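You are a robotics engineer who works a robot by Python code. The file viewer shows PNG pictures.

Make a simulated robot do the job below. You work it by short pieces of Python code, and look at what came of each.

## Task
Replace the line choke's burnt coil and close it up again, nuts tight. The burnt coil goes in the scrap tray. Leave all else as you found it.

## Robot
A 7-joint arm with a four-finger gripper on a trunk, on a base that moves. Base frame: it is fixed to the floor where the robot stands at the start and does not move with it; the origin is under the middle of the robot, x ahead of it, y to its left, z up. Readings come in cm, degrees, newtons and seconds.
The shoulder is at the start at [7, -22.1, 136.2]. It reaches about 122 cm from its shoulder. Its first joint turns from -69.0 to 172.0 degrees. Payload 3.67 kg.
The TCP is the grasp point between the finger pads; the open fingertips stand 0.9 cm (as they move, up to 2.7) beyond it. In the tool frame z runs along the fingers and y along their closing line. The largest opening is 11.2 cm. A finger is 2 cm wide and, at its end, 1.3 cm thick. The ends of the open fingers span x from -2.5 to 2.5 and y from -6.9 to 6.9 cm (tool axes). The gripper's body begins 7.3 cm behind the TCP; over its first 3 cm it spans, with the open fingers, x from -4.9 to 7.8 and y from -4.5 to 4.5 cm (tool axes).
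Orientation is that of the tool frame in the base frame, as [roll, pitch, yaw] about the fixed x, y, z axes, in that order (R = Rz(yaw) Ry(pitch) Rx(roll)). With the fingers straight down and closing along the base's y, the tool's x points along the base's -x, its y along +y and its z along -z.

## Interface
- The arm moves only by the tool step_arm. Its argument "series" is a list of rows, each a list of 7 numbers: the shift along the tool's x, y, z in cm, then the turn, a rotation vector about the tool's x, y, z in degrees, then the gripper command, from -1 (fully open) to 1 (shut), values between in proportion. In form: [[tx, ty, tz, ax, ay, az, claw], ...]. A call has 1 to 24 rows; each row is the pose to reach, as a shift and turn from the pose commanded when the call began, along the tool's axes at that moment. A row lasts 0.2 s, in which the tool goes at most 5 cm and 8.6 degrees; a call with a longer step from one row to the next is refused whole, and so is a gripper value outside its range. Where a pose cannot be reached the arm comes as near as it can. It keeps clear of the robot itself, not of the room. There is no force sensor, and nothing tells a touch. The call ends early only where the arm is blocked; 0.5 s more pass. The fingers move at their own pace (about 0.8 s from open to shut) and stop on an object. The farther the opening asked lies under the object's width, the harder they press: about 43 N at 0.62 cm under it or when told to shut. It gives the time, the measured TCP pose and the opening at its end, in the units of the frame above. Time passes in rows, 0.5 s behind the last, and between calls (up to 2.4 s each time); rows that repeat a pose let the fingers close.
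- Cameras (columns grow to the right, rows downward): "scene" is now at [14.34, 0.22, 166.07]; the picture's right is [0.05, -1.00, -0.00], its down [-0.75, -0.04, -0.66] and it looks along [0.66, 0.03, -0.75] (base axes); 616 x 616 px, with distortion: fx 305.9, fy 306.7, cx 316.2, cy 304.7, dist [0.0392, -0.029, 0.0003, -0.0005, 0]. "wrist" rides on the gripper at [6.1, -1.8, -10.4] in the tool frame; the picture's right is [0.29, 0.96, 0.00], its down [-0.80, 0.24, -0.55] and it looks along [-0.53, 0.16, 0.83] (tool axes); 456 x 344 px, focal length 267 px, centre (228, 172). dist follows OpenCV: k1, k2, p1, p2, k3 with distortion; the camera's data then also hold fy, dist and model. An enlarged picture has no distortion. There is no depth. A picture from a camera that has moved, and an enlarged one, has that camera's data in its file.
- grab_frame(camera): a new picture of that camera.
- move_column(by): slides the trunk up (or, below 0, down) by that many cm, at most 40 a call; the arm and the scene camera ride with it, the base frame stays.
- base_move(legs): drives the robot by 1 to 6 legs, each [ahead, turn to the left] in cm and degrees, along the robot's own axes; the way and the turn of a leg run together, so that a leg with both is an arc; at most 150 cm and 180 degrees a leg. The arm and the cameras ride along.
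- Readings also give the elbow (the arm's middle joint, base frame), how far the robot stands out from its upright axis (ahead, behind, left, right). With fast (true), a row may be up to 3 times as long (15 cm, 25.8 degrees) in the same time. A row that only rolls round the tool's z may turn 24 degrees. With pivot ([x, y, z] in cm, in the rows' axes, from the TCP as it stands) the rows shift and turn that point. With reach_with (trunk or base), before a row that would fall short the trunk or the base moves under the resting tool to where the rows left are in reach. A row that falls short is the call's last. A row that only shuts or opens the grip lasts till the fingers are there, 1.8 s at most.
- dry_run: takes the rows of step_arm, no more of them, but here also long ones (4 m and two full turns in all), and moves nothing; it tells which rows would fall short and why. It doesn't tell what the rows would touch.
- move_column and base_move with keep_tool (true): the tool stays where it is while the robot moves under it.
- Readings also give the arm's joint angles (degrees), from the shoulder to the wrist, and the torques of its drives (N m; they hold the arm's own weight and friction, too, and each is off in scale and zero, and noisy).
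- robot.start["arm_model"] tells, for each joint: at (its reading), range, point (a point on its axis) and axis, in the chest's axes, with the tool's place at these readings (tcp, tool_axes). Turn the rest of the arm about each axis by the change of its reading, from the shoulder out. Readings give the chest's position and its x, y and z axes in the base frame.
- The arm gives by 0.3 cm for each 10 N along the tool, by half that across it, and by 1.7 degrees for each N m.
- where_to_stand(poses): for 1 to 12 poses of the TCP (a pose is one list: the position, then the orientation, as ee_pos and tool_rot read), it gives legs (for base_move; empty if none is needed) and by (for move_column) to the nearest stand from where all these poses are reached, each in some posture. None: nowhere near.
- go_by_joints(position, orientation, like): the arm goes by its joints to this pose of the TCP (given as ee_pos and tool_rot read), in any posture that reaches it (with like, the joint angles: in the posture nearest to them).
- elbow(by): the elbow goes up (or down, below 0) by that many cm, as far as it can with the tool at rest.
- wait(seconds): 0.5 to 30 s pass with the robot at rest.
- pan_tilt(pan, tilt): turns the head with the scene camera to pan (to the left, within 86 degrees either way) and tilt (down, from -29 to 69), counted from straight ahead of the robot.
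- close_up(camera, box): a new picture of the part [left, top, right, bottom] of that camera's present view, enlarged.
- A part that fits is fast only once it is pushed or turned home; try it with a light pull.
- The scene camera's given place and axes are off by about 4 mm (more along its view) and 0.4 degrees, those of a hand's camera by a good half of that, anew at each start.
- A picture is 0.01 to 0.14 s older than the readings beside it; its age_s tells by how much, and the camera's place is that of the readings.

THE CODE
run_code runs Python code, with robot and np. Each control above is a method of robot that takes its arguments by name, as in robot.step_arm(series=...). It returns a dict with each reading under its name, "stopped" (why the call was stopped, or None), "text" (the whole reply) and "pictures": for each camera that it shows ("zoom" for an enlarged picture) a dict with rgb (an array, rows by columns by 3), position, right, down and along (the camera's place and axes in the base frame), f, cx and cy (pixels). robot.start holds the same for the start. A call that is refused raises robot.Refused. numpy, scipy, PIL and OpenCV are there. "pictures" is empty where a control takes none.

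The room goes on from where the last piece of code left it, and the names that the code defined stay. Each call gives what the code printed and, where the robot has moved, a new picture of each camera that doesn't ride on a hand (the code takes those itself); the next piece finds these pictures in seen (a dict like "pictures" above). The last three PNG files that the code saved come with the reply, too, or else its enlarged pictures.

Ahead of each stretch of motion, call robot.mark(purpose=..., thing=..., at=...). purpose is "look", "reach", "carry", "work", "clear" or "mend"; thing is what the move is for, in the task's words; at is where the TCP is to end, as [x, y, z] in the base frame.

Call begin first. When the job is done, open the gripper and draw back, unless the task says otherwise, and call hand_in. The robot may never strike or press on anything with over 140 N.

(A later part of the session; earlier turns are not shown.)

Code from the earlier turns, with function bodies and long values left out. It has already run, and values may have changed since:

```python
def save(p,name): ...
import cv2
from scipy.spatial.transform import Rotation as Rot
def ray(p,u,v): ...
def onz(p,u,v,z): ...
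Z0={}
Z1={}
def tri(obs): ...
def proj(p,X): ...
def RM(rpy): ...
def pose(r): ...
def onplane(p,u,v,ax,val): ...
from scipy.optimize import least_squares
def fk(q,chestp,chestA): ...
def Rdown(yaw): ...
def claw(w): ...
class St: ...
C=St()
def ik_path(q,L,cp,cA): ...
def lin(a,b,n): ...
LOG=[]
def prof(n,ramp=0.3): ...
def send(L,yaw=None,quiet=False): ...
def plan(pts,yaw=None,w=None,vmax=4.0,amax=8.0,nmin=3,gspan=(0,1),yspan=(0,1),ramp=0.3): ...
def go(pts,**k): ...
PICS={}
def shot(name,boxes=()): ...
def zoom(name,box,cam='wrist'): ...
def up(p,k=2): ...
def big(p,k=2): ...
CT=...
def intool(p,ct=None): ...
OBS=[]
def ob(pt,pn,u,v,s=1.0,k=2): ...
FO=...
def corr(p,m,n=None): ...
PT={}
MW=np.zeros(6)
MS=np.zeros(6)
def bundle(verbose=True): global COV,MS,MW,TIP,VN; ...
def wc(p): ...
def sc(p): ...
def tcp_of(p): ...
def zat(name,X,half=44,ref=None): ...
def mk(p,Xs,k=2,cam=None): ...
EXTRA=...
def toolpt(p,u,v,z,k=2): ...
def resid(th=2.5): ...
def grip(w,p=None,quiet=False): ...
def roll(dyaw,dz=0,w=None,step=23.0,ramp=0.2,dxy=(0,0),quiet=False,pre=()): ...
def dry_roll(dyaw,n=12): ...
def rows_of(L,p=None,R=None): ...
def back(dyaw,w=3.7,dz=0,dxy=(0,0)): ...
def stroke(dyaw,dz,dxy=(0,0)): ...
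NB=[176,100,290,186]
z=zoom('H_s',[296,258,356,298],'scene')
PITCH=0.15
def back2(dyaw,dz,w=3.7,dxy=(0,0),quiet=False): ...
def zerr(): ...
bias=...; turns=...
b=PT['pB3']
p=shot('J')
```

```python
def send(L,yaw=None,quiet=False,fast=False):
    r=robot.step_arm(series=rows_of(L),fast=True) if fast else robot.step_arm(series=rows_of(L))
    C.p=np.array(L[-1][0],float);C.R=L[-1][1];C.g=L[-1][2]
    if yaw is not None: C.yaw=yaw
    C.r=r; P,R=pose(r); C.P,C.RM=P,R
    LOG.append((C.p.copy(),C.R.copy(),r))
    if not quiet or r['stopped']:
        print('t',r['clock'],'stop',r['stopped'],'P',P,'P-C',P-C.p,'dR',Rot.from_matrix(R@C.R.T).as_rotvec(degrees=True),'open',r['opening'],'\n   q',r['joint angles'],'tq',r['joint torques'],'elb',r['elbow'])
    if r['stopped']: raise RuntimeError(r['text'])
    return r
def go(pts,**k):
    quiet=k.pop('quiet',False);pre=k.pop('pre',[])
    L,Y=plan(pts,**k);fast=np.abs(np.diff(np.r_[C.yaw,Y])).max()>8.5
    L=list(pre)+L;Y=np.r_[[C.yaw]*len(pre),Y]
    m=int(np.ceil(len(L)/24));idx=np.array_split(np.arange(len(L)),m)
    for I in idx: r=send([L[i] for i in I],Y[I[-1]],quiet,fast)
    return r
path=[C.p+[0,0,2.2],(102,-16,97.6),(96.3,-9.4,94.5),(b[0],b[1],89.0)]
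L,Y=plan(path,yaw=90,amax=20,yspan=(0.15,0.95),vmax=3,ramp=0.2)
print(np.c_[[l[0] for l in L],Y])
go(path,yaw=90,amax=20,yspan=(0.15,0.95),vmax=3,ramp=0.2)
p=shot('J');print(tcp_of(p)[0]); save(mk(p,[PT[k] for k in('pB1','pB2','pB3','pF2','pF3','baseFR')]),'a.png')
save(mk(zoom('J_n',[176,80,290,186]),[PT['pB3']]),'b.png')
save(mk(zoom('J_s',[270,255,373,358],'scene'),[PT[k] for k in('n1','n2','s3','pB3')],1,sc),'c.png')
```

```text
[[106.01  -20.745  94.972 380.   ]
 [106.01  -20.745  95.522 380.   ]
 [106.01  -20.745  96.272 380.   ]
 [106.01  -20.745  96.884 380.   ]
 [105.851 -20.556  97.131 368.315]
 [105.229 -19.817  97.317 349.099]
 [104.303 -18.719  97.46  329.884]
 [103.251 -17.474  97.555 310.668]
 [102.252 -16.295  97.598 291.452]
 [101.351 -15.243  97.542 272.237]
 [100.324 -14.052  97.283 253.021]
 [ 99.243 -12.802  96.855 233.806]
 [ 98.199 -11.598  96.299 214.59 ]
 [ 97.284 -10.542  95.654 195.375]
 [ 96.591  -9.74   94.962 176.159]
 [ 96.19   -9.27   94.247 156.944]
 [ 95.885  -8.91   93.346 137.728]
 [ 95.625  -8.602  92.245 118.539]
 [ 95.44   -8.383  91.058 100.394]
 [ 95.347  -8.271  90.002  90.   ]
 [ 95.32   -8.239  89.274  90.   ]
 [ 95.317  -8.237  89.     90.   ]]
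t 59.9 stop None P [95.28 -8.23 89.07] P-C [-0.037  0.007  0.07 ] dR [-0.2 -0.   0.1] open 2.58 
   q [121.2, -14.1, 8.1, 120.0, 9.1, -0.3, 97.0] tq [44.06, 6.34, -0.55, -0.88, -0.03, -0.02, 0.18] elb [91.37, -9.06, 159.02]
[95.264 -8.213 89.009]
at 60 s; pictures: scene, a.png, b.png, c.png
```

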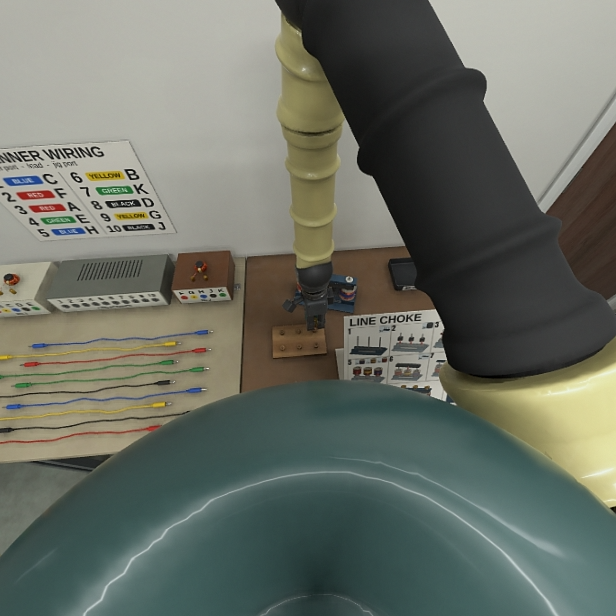

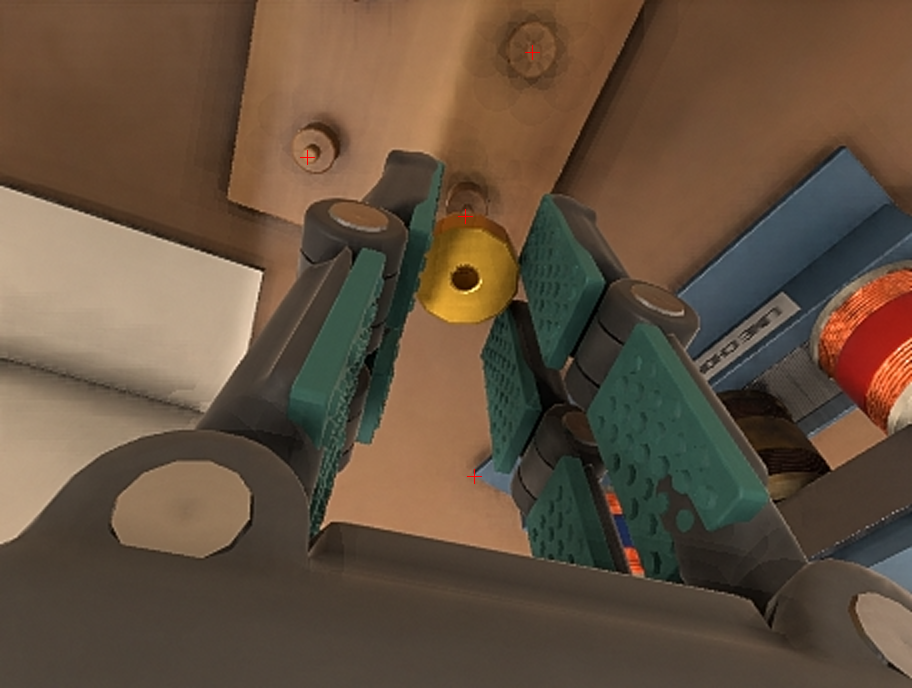

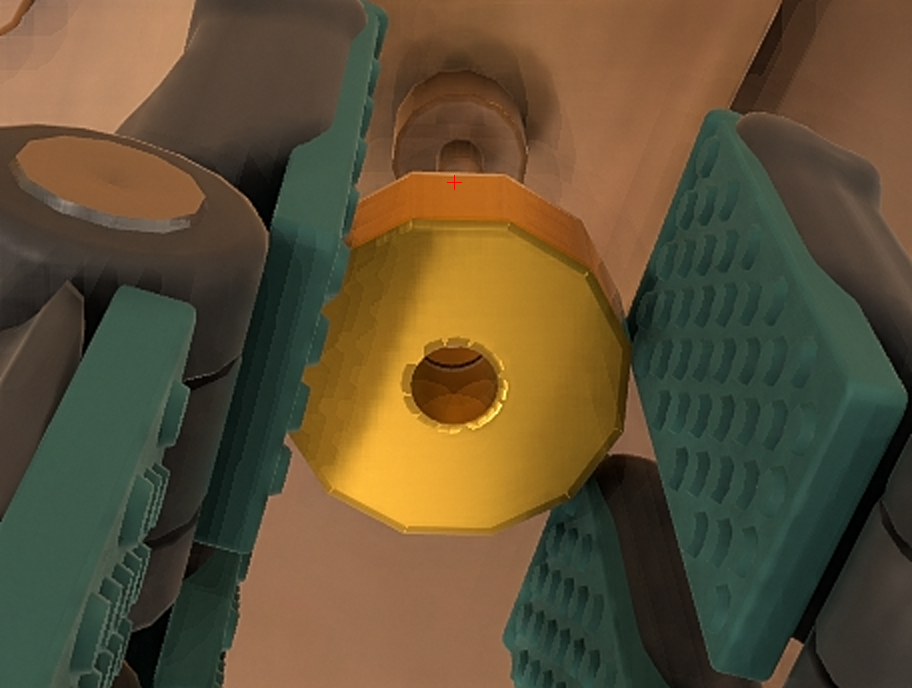

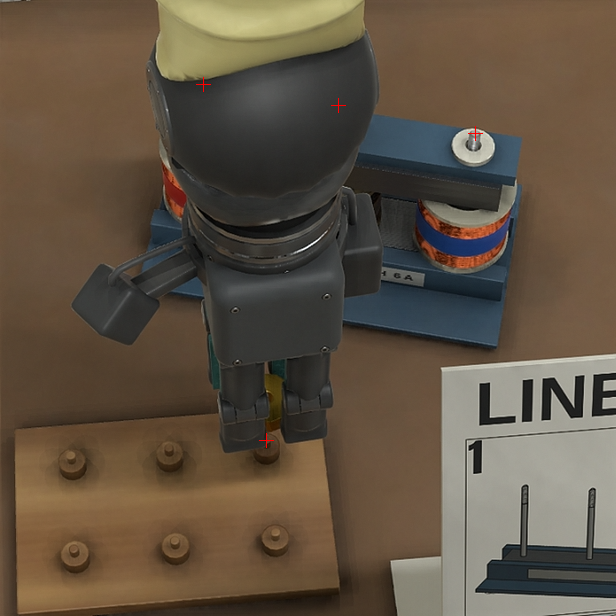

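```python
save(mk(zat('J_B2',PT['pB2'],half=38,ref='J'),[PT['pB2']]),'a.png')
save(mk(zat('J_F3',PT['pF3'],half=38,ref='J'),[PT['pF3']]),'b.png')
save(zoom('J_s2',[335,265,365,295],'scene'),'c.png')
def fitnut(p,uv,k=2,R0=1.405,fixz=None):
    q=corr(intool(p),MW);uv=np.array(uv,float)/k
    V=np.array([onz(q,u,v,1.7) for u,v in uv]);c=V.mean(0) if len(V)>9 else np.array([0,0,1.7])
    ang=np.degrees(np.arctan2(V[:,1]-c[1],V[:,0]-c[0]));a0=np.degrees(np.angle(np.exp(1j*np.radians(ang*12)).mean()))/12
    idx=np.round((ang-a0)/30)
    def res(x):
        a=np.radians(x[3]+30*idx);return np.concatenate([proj(q,[x[0]+R0*np.cos(t),x[1]+R0*np.sin(t),x[2]])-w for t,w in zip(a,uv)])
    s=least_squares(res,[*c,a0]);return s.x,np.abs(s.fun).max()
print('C',fitnut(PICS['C_n3'],[(413,131),(536,132),(641,191),(692,289),(683,397),(622,479),(522,524),(411,524),(313,474),(253,388),(250,287),(306,190)]))
print('J',fitnut(PICS['J_n'],[(414,219),(510,221),(591,272),(631,347),(624,433),(572,500),(493,535),(404,533),(328,492)]))
for z in (1.5,1.7,1.9): print(toolpt(PICS['J_n'],455,386,z))
```

```text
C (array([ 0.018, -0.056,  1.57 , -0.925]), np.float64(1.5743275655528066))
J (array([-0.01 ,  0.009,  1.883,  0.12 ]), np.float64(0.7155790674790126))
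[ 0.173 -0.049  1.5  ]
[ 0.078 -0.017  1.7  ]
[-0.017  0.015  1.9  ]
at 60 s; pictures: a.png, b.png, c.png
```

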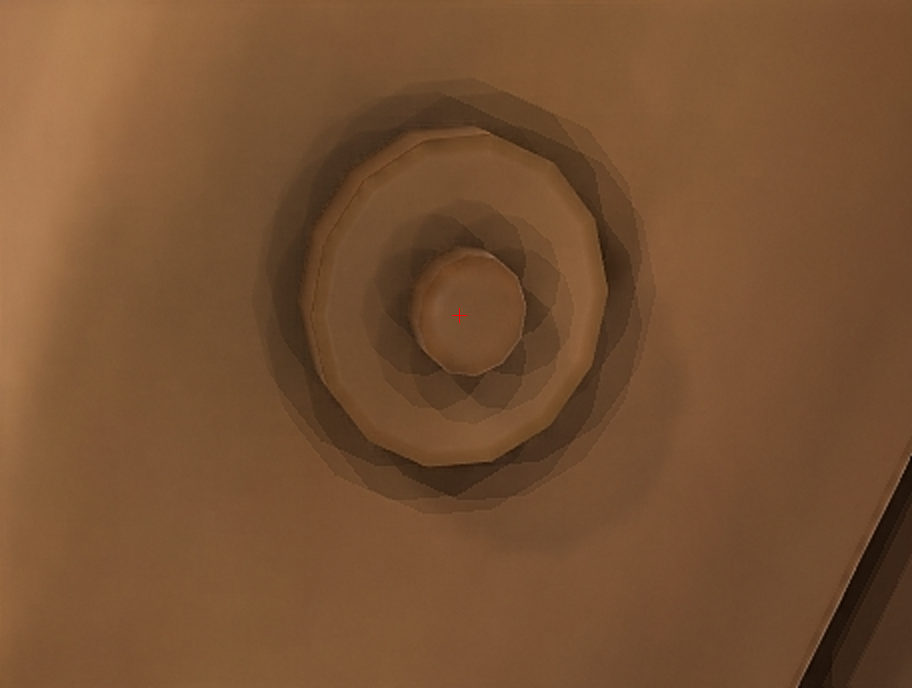

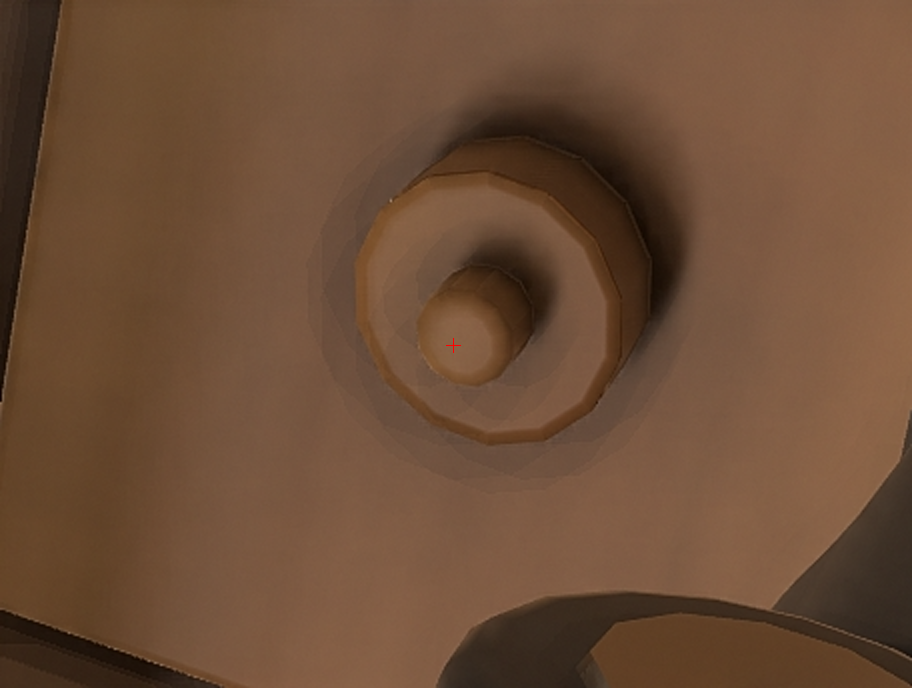

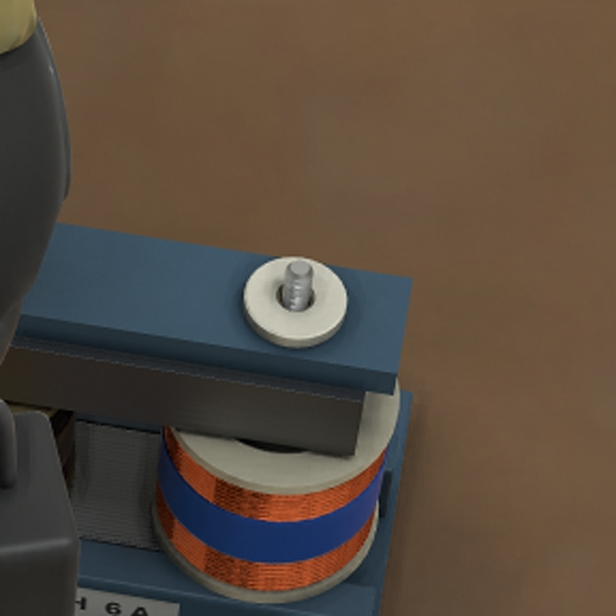

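```python
ob('pB2','J_B2',472,314,1.5);ob('pF3','J_F3',466,337,1.5);ob('qB2','J_B2',460,300,1.5);ob('qF3','J_F3',489,308,1.5)
ob('qB2','C_peg',688,334,2);ob('qB2','B_peg',191,139,1.5);ob('qF3','B_peg',392,538,1.5);ob('qB3','B_peg',487,318,1.5);ob('qB3','J_n',459,157,2)
ob('baseFR','J',474,476,1)
EXTRA.append(lambda g:np.r_[(g('qB2')-g('pB2'))[:2],(g('qF3')-g('pF3'))[:2],(g('qB3')-g('pB3'))[:2],g('qB3')[2]-g('qB2')[2],g('qF3')[2]-g('qB2')[2]]/0.01)
import inspect
src_bundle=None
def bundle(verbose=True,show=None):
    global MW,MS,VN,TIP,COV
    pts=sorted({o[0] for o in OBS});views=sorted({o[5] for o in OBS});ops=sorted({f[5] for f in FO})
    for n in pts:
        if n not in PT:
            oo=[(corr(o[1],MW if o[6]=='w' else MS),o[2],o[3]) for o in OBS if o[0]==n]
            PT[n]=tri(oo)[0] if len(oo)>1 else onz(*oo[0],90)
    x0=np.r_[MW,MS,np.concatenate([VN.get(v,np.zeros(6)) for v in views]),np.concatenate([PT[n] for n in pts]),[TIP.get(o,2.) for o in ops],0.04,0.02]
    iv={v:12+6*i for i,v in enumerate(views)};ip={n:12+6*len(views)+3*i for i,n in enumerate(pts)};io={o:12+6*len(views)+3*len(pts)+i for i,o in enumerate(ops)}
    def res(x):
        R=[x[:3]/0.2,x[3:6]/0.25,x[6:9]/0.45,x[9:12]/0.4]
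        for v in views: R+= [x[iv[v]:iv[v]+3]/(0.055 if v[0]=='w' else 0.08),x[iv[v]+3:iv[v]+6]/0.06]
        cache={}
        for n,p,u,v,s,vid,cam in OBS:
            if id(p) not in cache: cache[id(p)]=corr(p,x[:6] if cam=='w' else x[6:12],x[iv[vid]:iv[vid]+6])
            R.append((proj(cache[id(p)],x[ip[n]:ip[n]+3])-[u,v])/s)
        ct=corr(CT,x[:6])
        for p,u,v,xx,sd,op in FO:
            rr=x[-1]*(1 if xx in(2.5,-.5) else -1)
            R.append((proj(intool(p,ct),[xx-rr,sd*(op/2+x[-2]),x[io[op]]])-[u/2,v/2])/(p['f']*0.04/14+0.5))
        R.append((proj(intool(PICS['J_n'],ct),[0,0,1.88])-[455/2,386/2])*[1/1.5,1/10])
        R.append([(x[-1]-0.03)/0.05,(x[-2]-0.1)/0.1])
        for f in EXTRA: R.append(np.atleast_1d(f(lambda n:x[ip[n]:ip[n]+3])))
        return np.concatenate(R)
    s=least_squares(res,x0,loss='soft_l1',f_scale=2,max_nfev=15);x=s.x;MW=x[:6];MS=x[6:12]
    COV=np.sqrt(np.diag(np.linalg.pinv(s.jac.T@s.jac)))
    VN={v:x[iv[v]:iv[v]+6] for v in views};TIP={o:x[io[o]] for o in ops}
    for n in pts: PT[n]=x[ip[n]:ip[n]+3].copy()
    print('rms',np.sqrt(np.mean(s.fun**2)),'max',np.abs(s.fun).max());print('MW',MW,COV[:6]);print('MS',MS,COV[6:12]);print('tip',TIP,x[-2:])
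    if verbose:
        for n in pts: print(n,PT[n],COV[ip[n]:ip[n]+3])
        for v in views:
            if v[0]=='w': print(v,VN[v])
bundle();resid()
def vn(p): return VN['w'+str(np.round(p['position'],2))+str(np.round(p['along'],3))]
Pj=tcp_of(PICS['J'])[0]+vn(PICS['J'])[:3];print(Pj,PT['pB3']-Pj)
print(toolpt(PICS['J_n'],459,157,Pj[2]-PT['qB3'][2]))
```

```text
rms 0.4032143365426093 max 2.5770267510613722
MW [-0.16   0.155  0.186  0.055 -0.339  0.137] [0.03  0.103 0.153 0.113 0.111 0.117]
MS [ 0.063 -0.09  -0.207 -0.343 -0.143 -0.137] [0.278 0.309 0.274 0.187 0.165 0.141]
tip {5.07: np.float64(2.241099894564009), 11.21: np.float64(0.5315424031214897)} [0.038 0.015]
barBL [112.858  -5.971  90.669] [0.367 0.079 0.447]
barBR [106.359 -23.439  90.453] [0.037 0.042 0.195]
barFR [103.933 -22.533  90.412] [0.037 0.04  0.195]
baseBR [110.034 -25.448  80.866] [0.048 0.055 0.248]
baseFL [107.406  -3.026  80.057] [0.318 0.082 0.466]
baseFR [ 99.878 -21.555  80.913] [0.048 0.051 0.216]
n1 [111.025  -7.678  92.344] [0.056 0.056 0.191]
n2 [108.511 -14.22   92.341] [0.037 0.041 0.19 ]
n3 [106.009 -20.754  92.335] [0.035 0.038 0.19 ]
pB1 [96.156  1.737 82.668] [0.063 0.067 0.201]
pB2 [95.748 -3.235 82.652] [0.051 0.055 0.199]
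pB3 [95.34  -8.206 82.646] [0.051 0.051 0.2  ]
pF1 [90.989  2.149 82.651] [0.079 0.077 0.201]
pF2 [90.583 -2.82  82.65 ] [0.063 0.061 0.2  ]
pF3 [90.179 -7.786 82.638] [0.055 0.053 0.199]
qB2 [95.751 -3.234 82.059] [0.051 0.055 0.2  ]
qB3 [95.339 -8.205 82.059] [0.051 0.052 0.2  ]
qF3 [90.177 -7.786 82.06 ] [0.055 0.053 0.2  ]
s2 [108.511 -14.215  91.846] [0.038 0.042 0.197]
s3 [105.997 -20.761  91.842] [0.036 0.04  0.197]
w[101.14 -16.72 115.29][ 0.327 -0.44  -0.836] [-0.01   0.018 -0.013 -0.011  0.004  0.004]
w[111.03 -16.88 109.85][-0.471 -0.291 -0.833] [ 0.031 -0.047  0.016  0.    -0.002 -0.003]
w[112.27 -21.41 104.23][-0.554  0.05  -0.831] [-0.001  0.037 -0.016 -0.012 -0.016 -0.025]
w[93.43 -2.08 99.36][ 0.16  -0.535 -0.829] [-0.021 -0.01   0.009 -0.005  0.007  0.007]
baseFR A [-0.675  1.804] 0.7
[95.242 -8.223 89.018] [ 0.097  0.017 -6.373]
[0.092 0.081 6.959]
at 60 s; pictures: none, as the robot has not moved
```

```python
go([(C.p[0]+0.09,C.p[1]+0.04,86.25)],vmax=1.2)
p=shot('K');print(tcp_of(p)[0])
save(mk(zat('K_B2',PT['pB2'],half=38,ref='K'),[PT['pB2'],PT['qB2']]),'a.png')
save(mk(zat('K_F3',PT['pF3'],half=38,ref='K'),[PT['pF3'],PT['qF3']]),'b.png')
save(mk(zoom('K_s',[295,310,335,350],'scene'),[PT[k] for k in('pB3','qB3')],1,sc),'c.png')
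```

```text
t 61.0 stop None P [95.24 -8.16 86.18] P-C [-0.167  0.037 -0.07 ] dR [-0.3    0.099  0.3  ] open 2.58 
   q [117.8, -14.3, 7.4, 118.1, 9.4, 1.2, 96.5] tq [44.36, 5.78, -0.65, -0.99, 0.13, 0.04, 0.25] elb [92.61, -8.28, 156.79]
[95.262 -8.256 86.281]
at 61 s; pictures: scene, a.png, b.png, c.png
```

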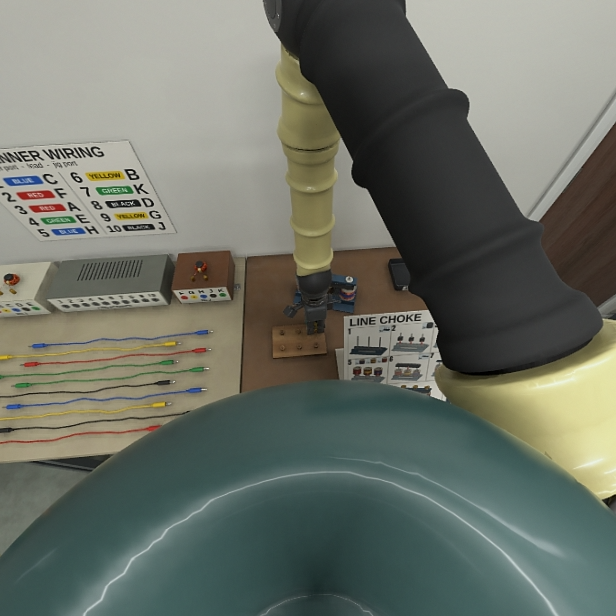

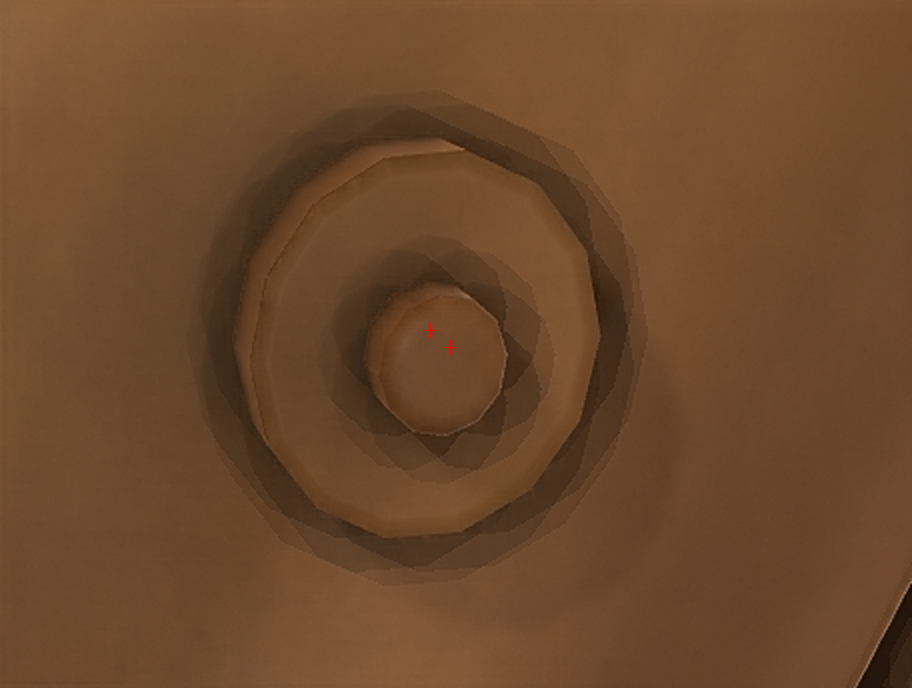

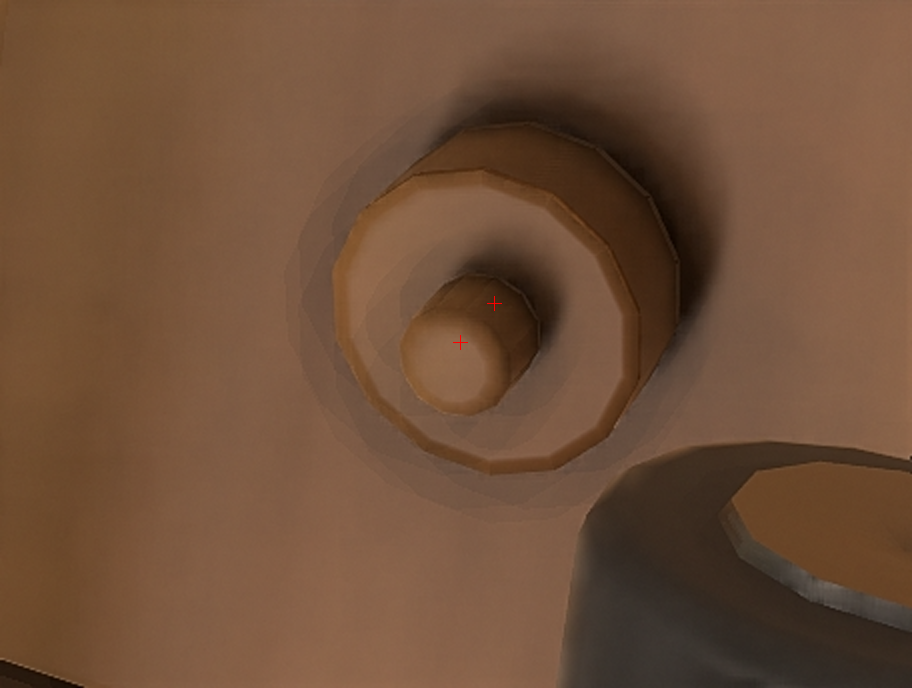

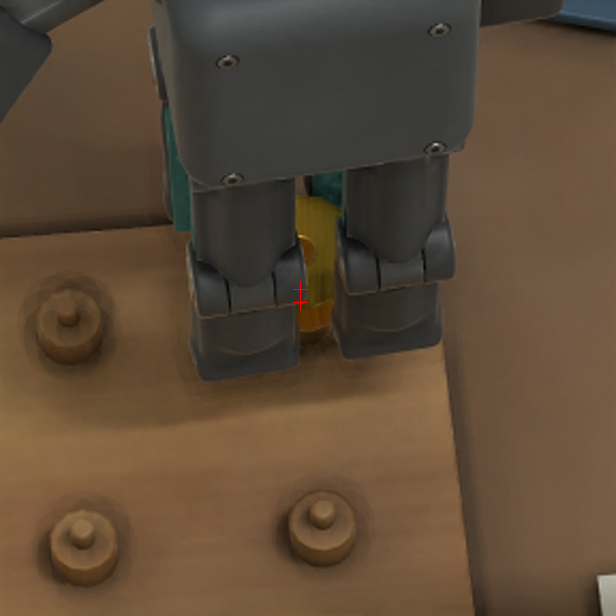

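```python
def localize(obs,k=2,rot=0.06):
    # obs: (point xyz or name, picture name, u, v); gives the true TCP pose of that view
    def res(n):
        R=[n[:3]/0.07,n[3:]/rot]
        for X,pn,u,v in obs:
            X=PT[X] if isinstance(X,str) else X
            R.append((proj(corr(PICS[pn],MW,n),X)-[u/k,v/k])/1.2)
        return np.concatenate(R)
    s=least_squares(res,np.zeros(6));p=PICS[obs[0][1]]
    P,R=tcp_of(corr(p,np.zeros(6),s.x));print('loc',s.x,'max res',np.abs(s.fun).max(),'P',P,'P-C',P-C.p)
    return P,R,s.x
P,R,n=localize([('pB2','K_B2',445,365),('qB2','K_B2',425,345),('pF3','K_F3',456,361),('qF3','K_F3',487,322)])
print('pin in tool',R.T@(PT['pB3']-P),'miss',PT['pB3']-(P+R@[-.01,.01,3.4]))
```

```text
loc [ 0.005  0.056 -0.059  0.016 -0.01  -0.039] max res 0.8379662353388232 P [95.265 -8.198 86.221] P-C [-0.142 -0.002 -0.029]
pin in tool [0.009 0.074 3.575] miss [ 0.064  0.018 -0.175]
at 61 s; pictures: none, as the robot has not moved
```

```python
go([C.p+[0.06,0.01,-0.1],C.p+[0.06,0.01,-0.8]],vmax=0.4)
p=shot('L');print(tcp_of(p)[0])
save(big(zoom('L_n',NB)),'a.png')
save(mk(zat('L_F3',PT['pF3'],half=38,ref='L'),[PT['pF3'],PT['qF3']]),'b.png')
```

```text
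t 61.8 stop None P [95.42 -8.25 85.48] P-C [-0.047 -0.063  0.03 ] dR [-0.3    0.099  0.3  ] open 2.58 
   q [116.9, -14.3, 7.2, 117.5, 9.4, 1.5, 96.4] tq [44.86, 5.65, -0.73, -0.23, 0.08, -0.03, 0.24] elb [93.12, -8.85, 155.66]
[95.395 -8.391 85.482]
at 62 s; pictures: scene, a.png, b.png
```

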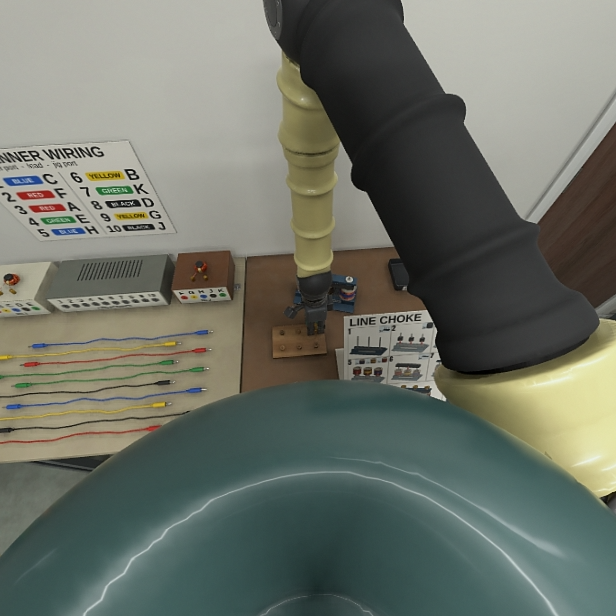

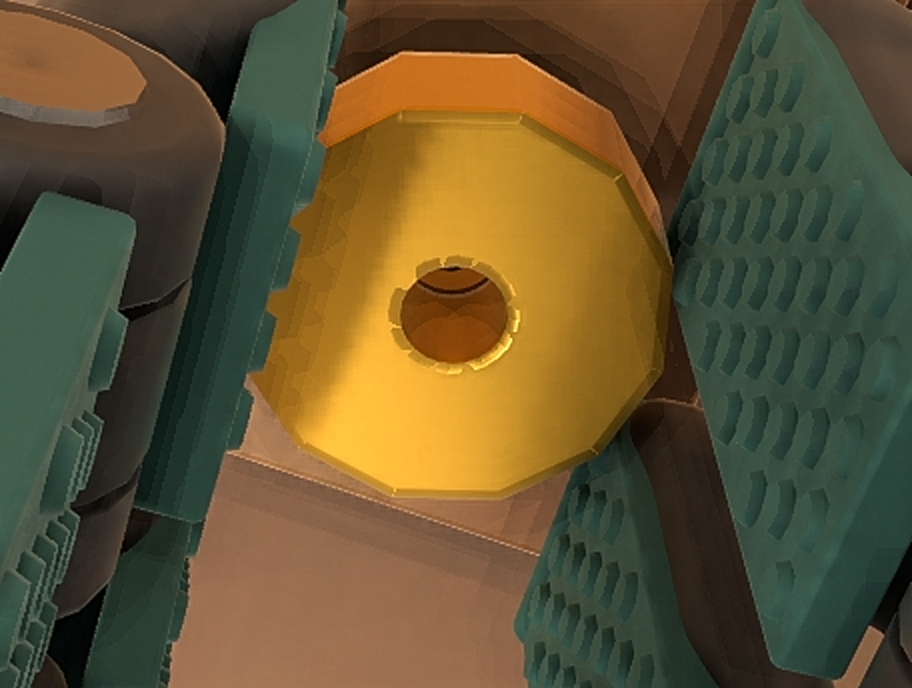

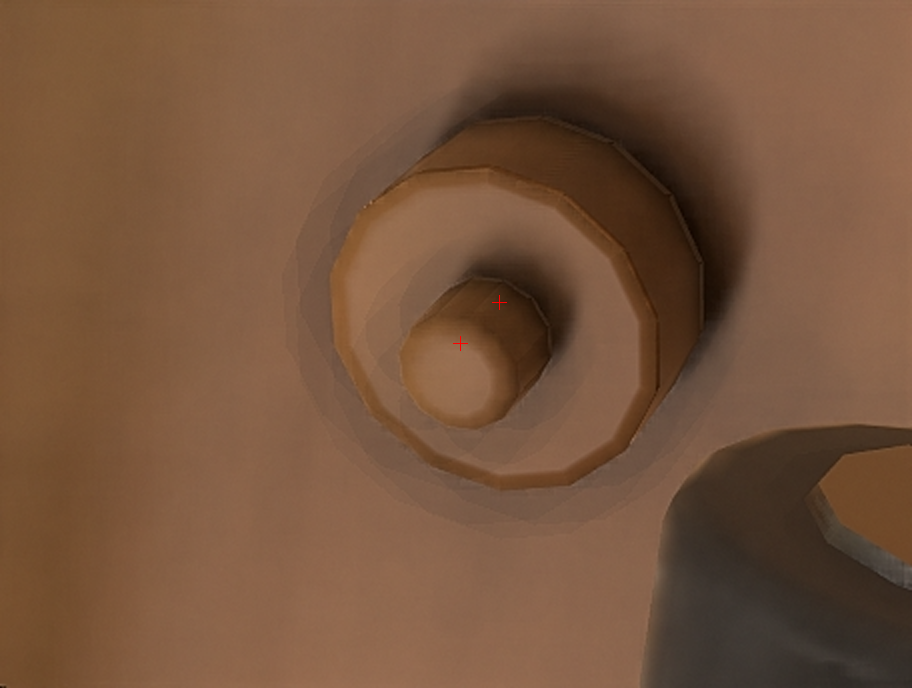

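```python
def phase(p,uv,z,k=2,cam=None,c=None):
    q=(cam or wc)(p);V=np.array([onz(q,u/k,v/k,z) for u,v in uv]);c=V.mean(0) if c is None else c
    a=np.arctan2(*(V-c)[:,1::-1].T);return np.degrees(np.angle(np.exp(12j*a).mean()))/12,c,np.linalg.norm(V-c,axis=1).mean()
print(phase(PICS['A_n2'],[(484,100),(583,123),(640,205),(646,313),(603,419),(522,497),(424,529),(330,505),(275,435),(262,332),(300,223),(382,138)],92.3))
print(phase(Z1['ch2'],[(122,90),(141,94),(155,105),(160,120),(154,134),(140,145),(121,148),(103,144),(90,133),(86,118),(91,104),(104,94)],92.3,1,sc))
robot.mark(purpose='clear',thing='right nut',at=[95.4,-8.2,88])
grip(3.9,quiet=True)
n2=PT['n2']
robot.mark(purpose='reach',thing='middle nut',at=[n2[0],n2[1],93.8])
go([C.p+[0,0,2.0],(98,-9.5,95.5),(105.5,-13,98.3),(n2[0],n2[1],96.0)],yaw=-15,yspan=(0.15,1),vmax=3,amax=8.4,ramp=0.2)
p=shot('M');print(tcp_of(p)[0],C.r["joints allow a turn about the tool's z of"] if "joints allow a turn about the tool's z of" in C.r else None); save(mk(p,[PT[k] for k in('n1','n2','s3','pB1','pB2','pB3','baseFR','barBR')]),'a.png')
save(mk(zat('M_n2',n2,half=50,ref='M'),[n2]),'b.png')
save(mk(zoom('M_s',[270,255,373,358],'scene'),[PT[k] for k in('n1','n2','s3','pB3')],1,sc),'c.png')
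```

```text
(np.float64(8.804960975828772), array([108.545, -14.231,  92.3  ]), np.float64(1.4018748934286236))
(np.float64(-10.375108341038194), array([111.04,  -7.74,  92.3 ]), np.float64(1.3643352482367668))
t 66.5 stop None P [108.49 -14.3   95.92] P-C [-0.021 -0.08  -0.08 ] dR [0.051 0.193 0.2  ] open 3.94 
   q [124.7, -20.8, -8.2, 107.8, 49.7, -24.6, 160.4] tq [46.79, 7.65, -6.0, -5.2, -0.03, 0.0, 0.2] elb [88.6, -4.16, 160.96]
[108.351 -14.467  96.016] [0.0, -360.0]
at 66 s; pictures: scene, a.png, b.png, c.png
```

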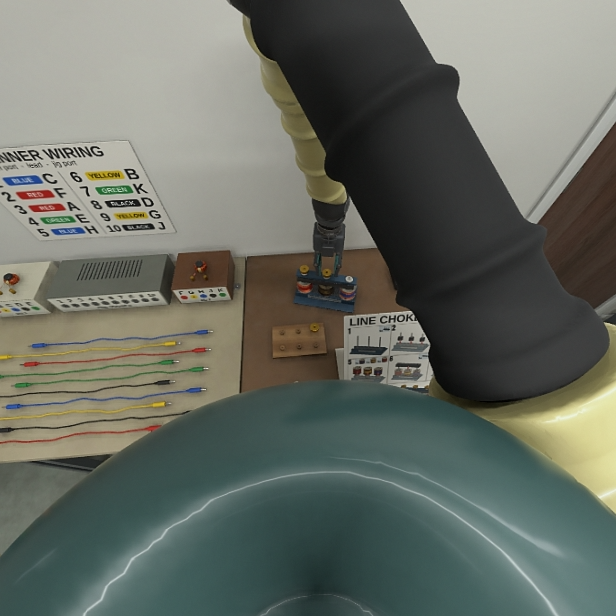

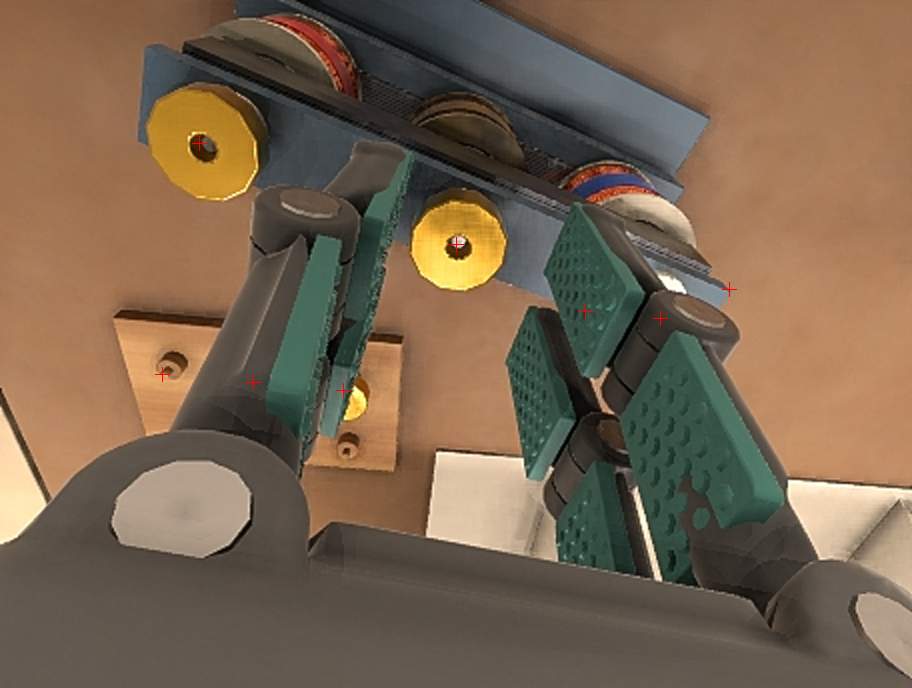

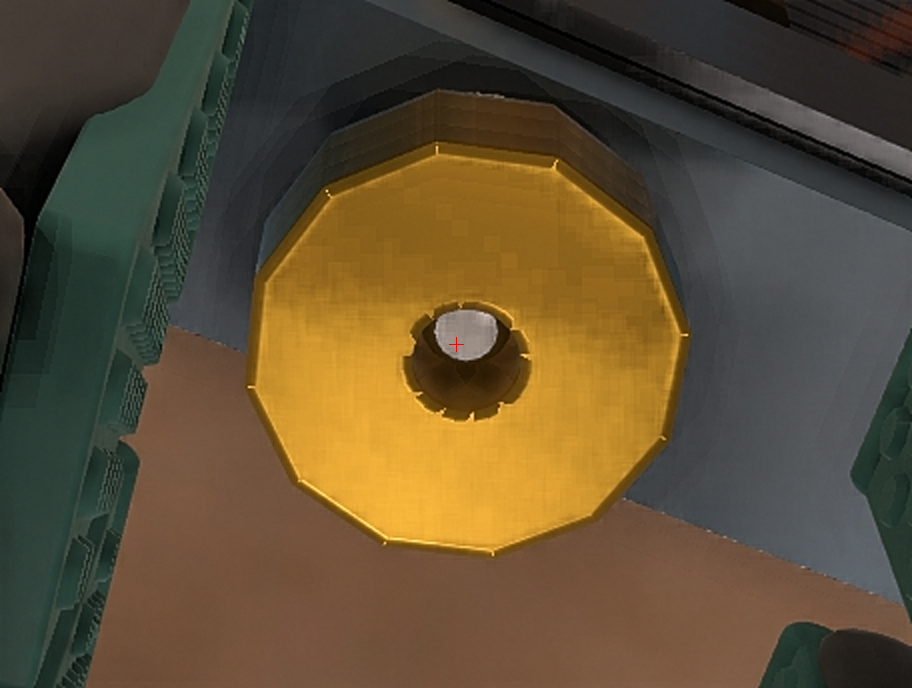

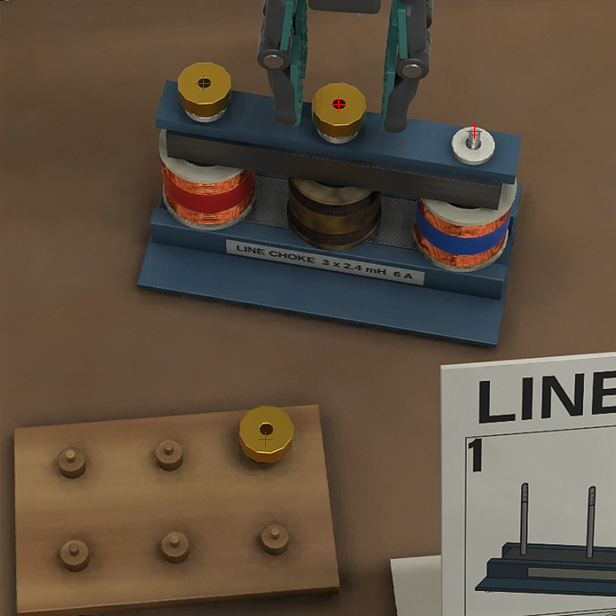

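```python
save(mk(zat('M_n1',PT['n1'],half=50,ref='M'),[PT['n1']]),'a.png')
save(mk(zoom('M_c',[55,0,175,90]),[PT['barBL']]),'b.png')
for d in (405,420,435):
    p0=np.array([n2[0],n2[1],93.8]);L=[(p0,Rdown(-6.2+d*t),1) for t in np.linspace(0,1,20)]
    print(d,robot.dry_run(series=rows_of(L))['text'][:160])
```

```text
Traceback (most recent call last):
  File "code40", line 5, in <module>
    print(d,robot.dry_run(series=rows_of(L))['text'][:160])
            ~~~~~~~~~~~~~^^^^^^^^^^^^^^^^^^^
Refused: -413.8 is not a number from -400 to 400
at 66 s; pictures: a.png, b.png
```

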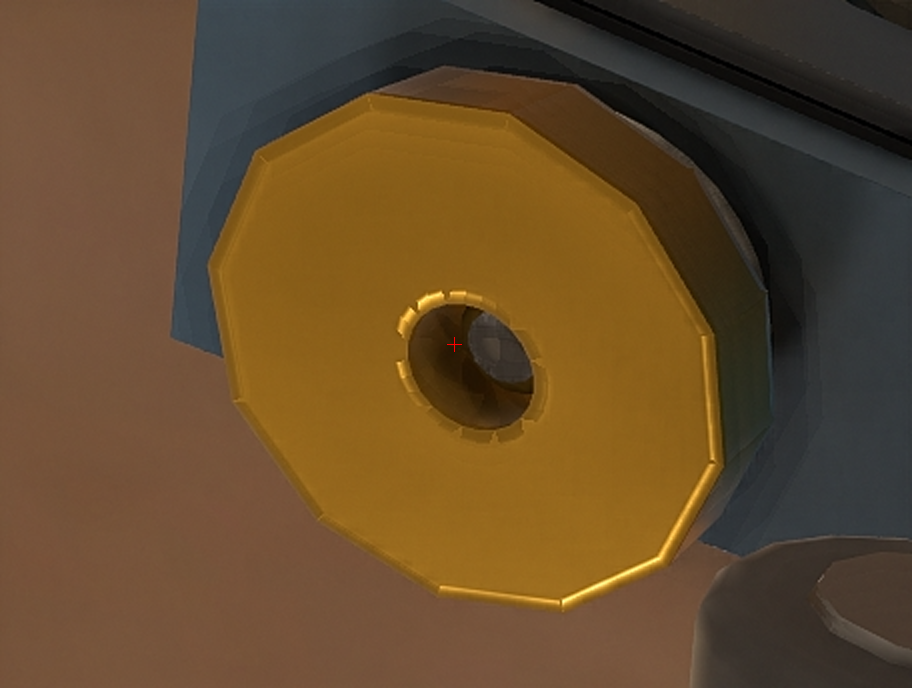

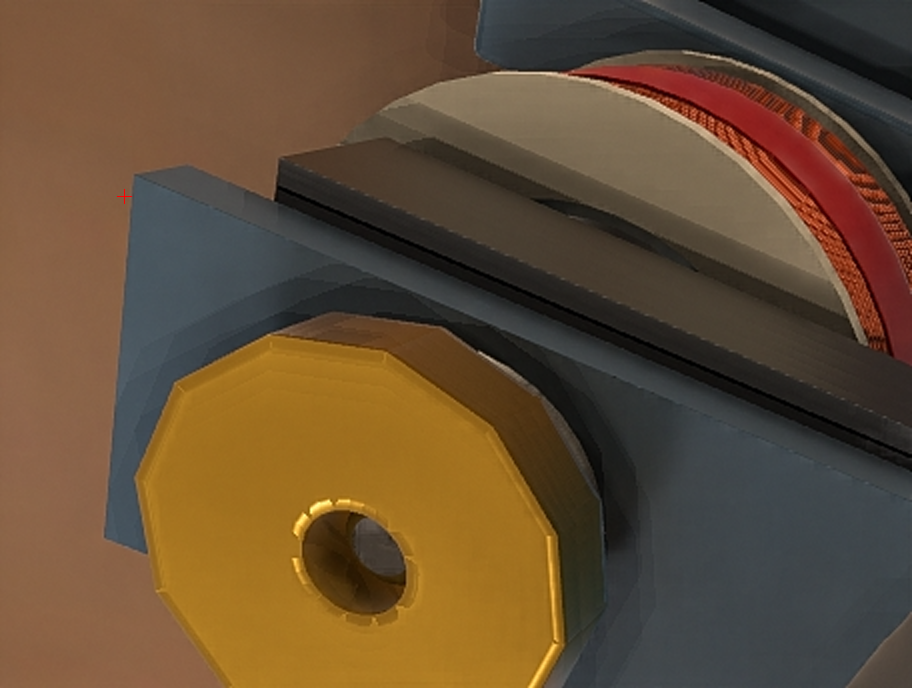

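```python
ob('n1','M_n1',472,366);ob('n2','M_n2',467,361);ob('barBL','M_c',134,175);ob('barFL','M_c',104,539);ob('barFL',Z1['ch2'],55,172,1.5,1);ob('baseBR','M',710,118,1);ob('barBR','M',730,292,1);ob('pB1','M',165,375,1)
EXTRA.append(lambda g:[(g(a)[2]-g('barBR')[2])/0.02 for a in('barBL','barFL','barFR')])
bundle();resid()
print('n1 phase',phase(PICS['M_n1'],[(368,94),(510,113),(637,208),(715,335),(723,464),(666,565),(562,611),(438,595),(317,518),(233,401),(208,265),(254,156)],92.3))
n2=PT['n2'];PITCH=0.1
Pm=tcp_of(PICS['M'])[0]+vn(PICS['M'])[:3];print('Pm-C',Pm-C.p)
```

```text
rms 0.43065982865842967 max 2.502458621398286
MW [-0.158  0.157  0.193  0.065 -0.355  0.144] [0.029 0.103 0.153 0.108 0.107 0.114]
MS [ 0.156 -0.13  -0.197 -0.362 -0.187 -0.133] [0.275 0.304 0.27  0.182 0.163 0.132]
tip {5.07: np.float64(2.238983825162577), 11.21: np.float64(0.5321798558423854)} [0.036 0.016]
barBL [113.035  -5.942  90.474] [0.05  0.056 0.192]
barBR [106.337 -23.443  90.468] [0.035 0.037 0.192]
barFL [110.606  -5.005  90.463] [0.05  0.057 0.192]
barFR [103.923 -22.531  90.461] [0.035 0.036 0.192]
baseBR [110.009 -25.447  80.895] [0.045 0.052 0.24 ]
baseFL [107.433  -3.03   80.034] [0.316 0.079 0.462]
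baseFR [ 99.865 -21.557  80.943] [0.047 0.048 0.215]
n1 [110.988  -7.72   92.376] [0.045 0.048 0.189]
n2 [108.488 -14.241  92.375] [0.034 0.035 0.188]
n3 [105.993 -20.76   92.367] [0.033 0.034 0.189]
pB1 [96.148  1.716 82.687] [0.061 0.065 0.199]
pB2 [95.739 -3.252 82.673] [0.05  0.052 0.197]
pB3 [95.33  -8.219 82.667] [0.05  0.049 0.199]
pF1 [90.986  2.131 82.671] [0.078 0.074 0.199]
pF2 [90.58  -2.834 82.67 ] [0.062 0.059 0.199]
pF3 [90.175 -7.797 82.659] [0.055 0.052 0.198]
qB2 [95.742 -3.252 82.081] [0.05  0.052 0.199]
qB3 [95.33  -8.218 82.08 ] [0.05  0.049 0.199]
qF3 [90.173 -7.797 82.081] [0.055 0.052 0.199]
s2 [108.49  -14.235  91.877] [0.035 0.036 0.196]
s3 [105.98  -20.766  91.873] [0.033 0.036 0.195]
w[101.14 -16.72 115.29][ 0.327 -0.44  -0.836] [-0.014  0.01  -0.023 -0.013  0.008  0.004]
w[111.03 -16.88 109.85][-0.471 -0.291 -0.833] [ 0.009 -0.062  0.017  0.003  0.001 -0.006]
w[112.27 -21.41 104.23][-0.554  0.05  -0.831] [-0.027  0.032 -0.005 -0.016 -0.016 -0.019]
w[114.71 -14.23 106.39][-0.555 -0.02  -0.831] [ 0.062  0.04  -0.007  0.005 -0.004 -0.01 ]
w[93.43 -2.08 99.36][ 0.16  -0.535 -0.829] [-0.027 -0.023  0.015 -0.011  0.009  0.007]
baseFR A [-0.688  1.752] 0.7
n1 phase (np.float64(9.11107153746139), array([110.892,  -7.72 ,  92.3  ]), np.float64(1.3974557457749845))
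Pm-C [-0.097 -0.207  0.009]
at 66 s; pictures: none, as the robot has not moved
```

```python
OFF0=np.array([0.06,0.13]);OFF1=np.array([0.06,-0.02])
def unscrew(n,k,last_bias=0.2,ang=390):
    for i in range(k):
        if i: back2(-ang,0,dxy=OFF0-OFF1,quiet=True)
        r=stroke(ang,ang/360*PITCH+(last_bias if i==k-1 else 0),dxy=OFF1-OFF0)
        print('zerr',zerr(), 'nut z in tool',None)
        zoom('U%d'%i,NB)
go([(*(n2[:2]+OFF0),93.8)],yaw=-6,vmax=1.2)
robot.mark(purpose='work',thing='middle nut',at=[n2[0],n2[1],94.3])
unscrew(n2,4)
save(np.vstack([np.hstack([PICS['U0']['rgb'],PICS['U1']['rgb']]),np.hstack([PICS['U2']['rgb'],PICS['U3']['rgb']])]),'a.png')
save(mk(zoom('N_s',[280,230,383,333],'scene'),[PT[k] for k in('n1','n2','s3','baseFL','baseFR')],1,sc),'b.png')
```

```text
t 67.4 stop None P [108.36 -14.27  93.91] P-C [-0.188 -0.159  0.11 ] dR [-0.068  0.309 -0.1  ] open 3.94 
   q [122.7, -19.2, -6.9, 106.7, 46.9, -22.3, 153.9] tq [46.46, 7.13, -5.91, -5.5, 0.1, 0.02, 0.18] elb [89.87, -5.09, 159.85]
t 72.0 stop None P [108.57 -14.16  94.  ] P-C [0.022 0.101 0.092] dR [ 0.041 -0.091  0.1  ] open 2.52 
   q [111.2, 26.8, 36.0, 107.0, -80.5, -43.4, -137.3] tq [45.35, -0.58, 9.52, -2.15, -0.1, -0.97, 0.34] elb [91.46, -43.68, 150.6]
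zerr 0.053479850723562095 nut z in tool None
t 81.4 stop None P [108.48 -14.22  94.03] P-C [-0.068  0.041  0.013] dR [ 0.083 -0.182  0.8  ] open 2.54 
   q [110.9, 27.2, 36.6, 107.0, -81.0, -44.0, -137.6] tq [47.03, -0.42, 9.98, -2.53, -0.21, -1.24, 0.22] elb [91.65, -43.94, 150.07]
zerr -0.01836595649753292 nut z in tool None
t 90.6 stop None P [108.42 -14.24  94.21] P-C [-0.128  0.021  0.085] dR [ 0.346 -0.283  0.401] open 2.55 
   q [110.5, 27.8, 37.3, 107.1, -81.5, -44.6, -137.1] tq [46.27, -1.84, 11.03, -1.15, 0.21, -0.89, 0.32] elb [91.94, -44.29, 149.99]
zerr 0.07792494129915895 nut z in tool None
t 99.8 stop None P [108.52 -14.17  94.4 ] P-C [-0.028  0.091 -0.033] dR [ 0.264 -0.1    0.5  ] open 2.52 
   q [110.8, 28.1, 37.5, 107.1, -80.9, -44.9, -137.9] tq [48.47, -1.48, 11.0, -3.15, -0.26, -0.72, 0.29] elb [91.59, -44.52, 150.11]
zerr -0.015389646430037374 nut z in tool None
at 100 s; pictures: scene, a.png, b.png
```

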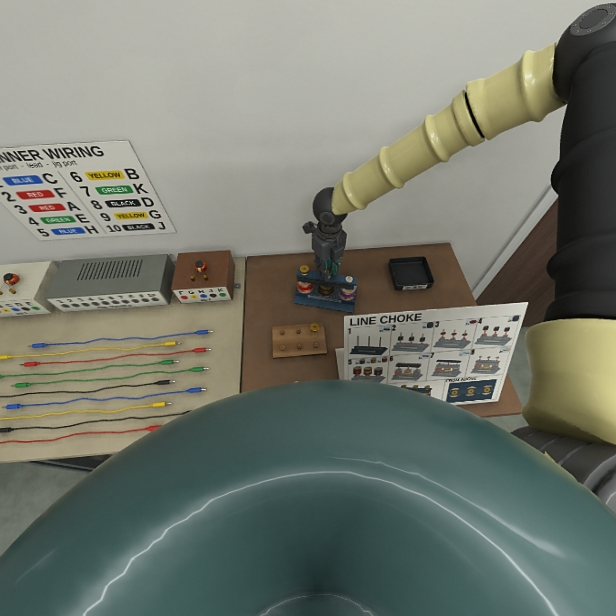

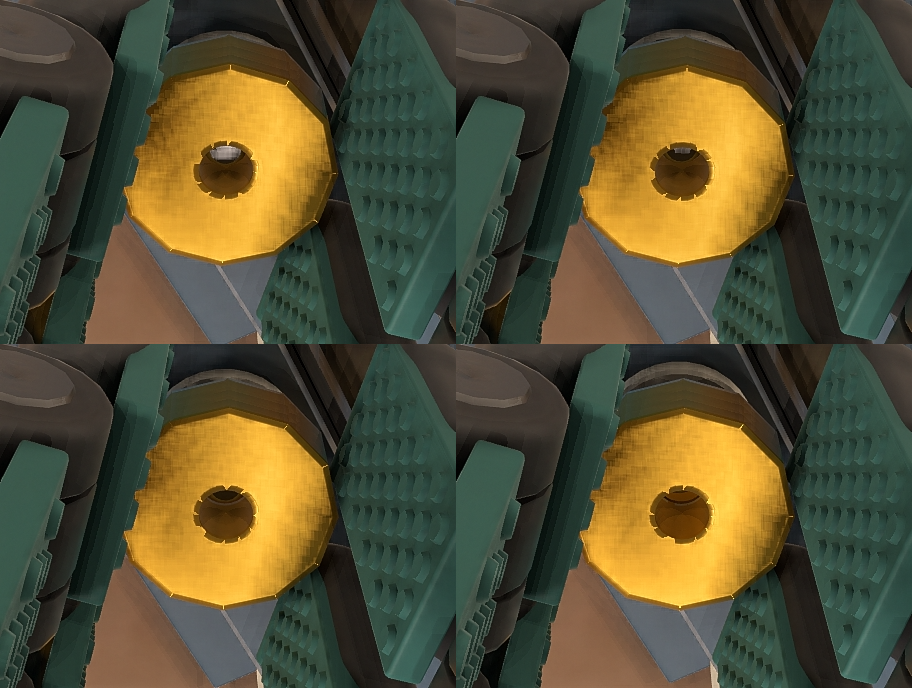

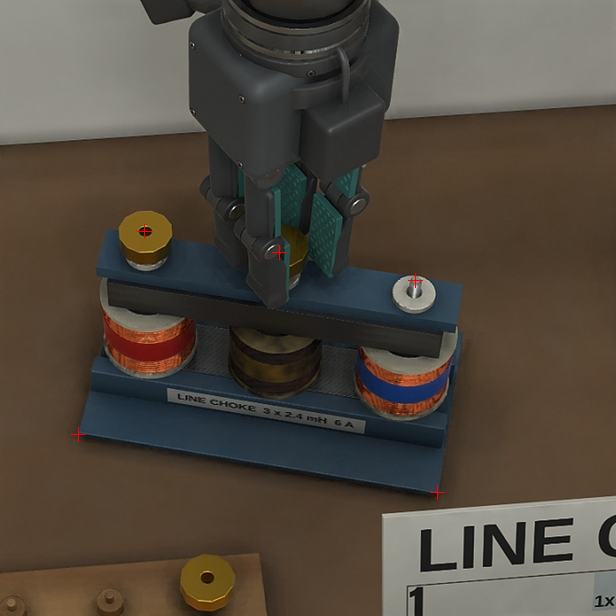

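```python
go([C.p+[0,0,0.2]],nmin=2);print(zerr())
zoom('U4',NB)
save(np.hstack([PICS['U3']['rgb'],PICS['U4']['rgb']]),'a.png')
```

```text
t 100.5 stop None P [108.53 -14.22  94.84] P-C [-0.018  0.041  0.207] dR [ 0.223 -0.01   0.   ] open 2.52 
   q [111.1, 28.0, 37.4, 107.2, -80.6, -45.0, -137.6] tq [48.18, -1.54, 12.71, -3.08, 0.03, -0.42, 0.22] elb [91.58, -44.38, 150.5]
0.10614534116139396
at 101 s; pictures: scene, a.png
```

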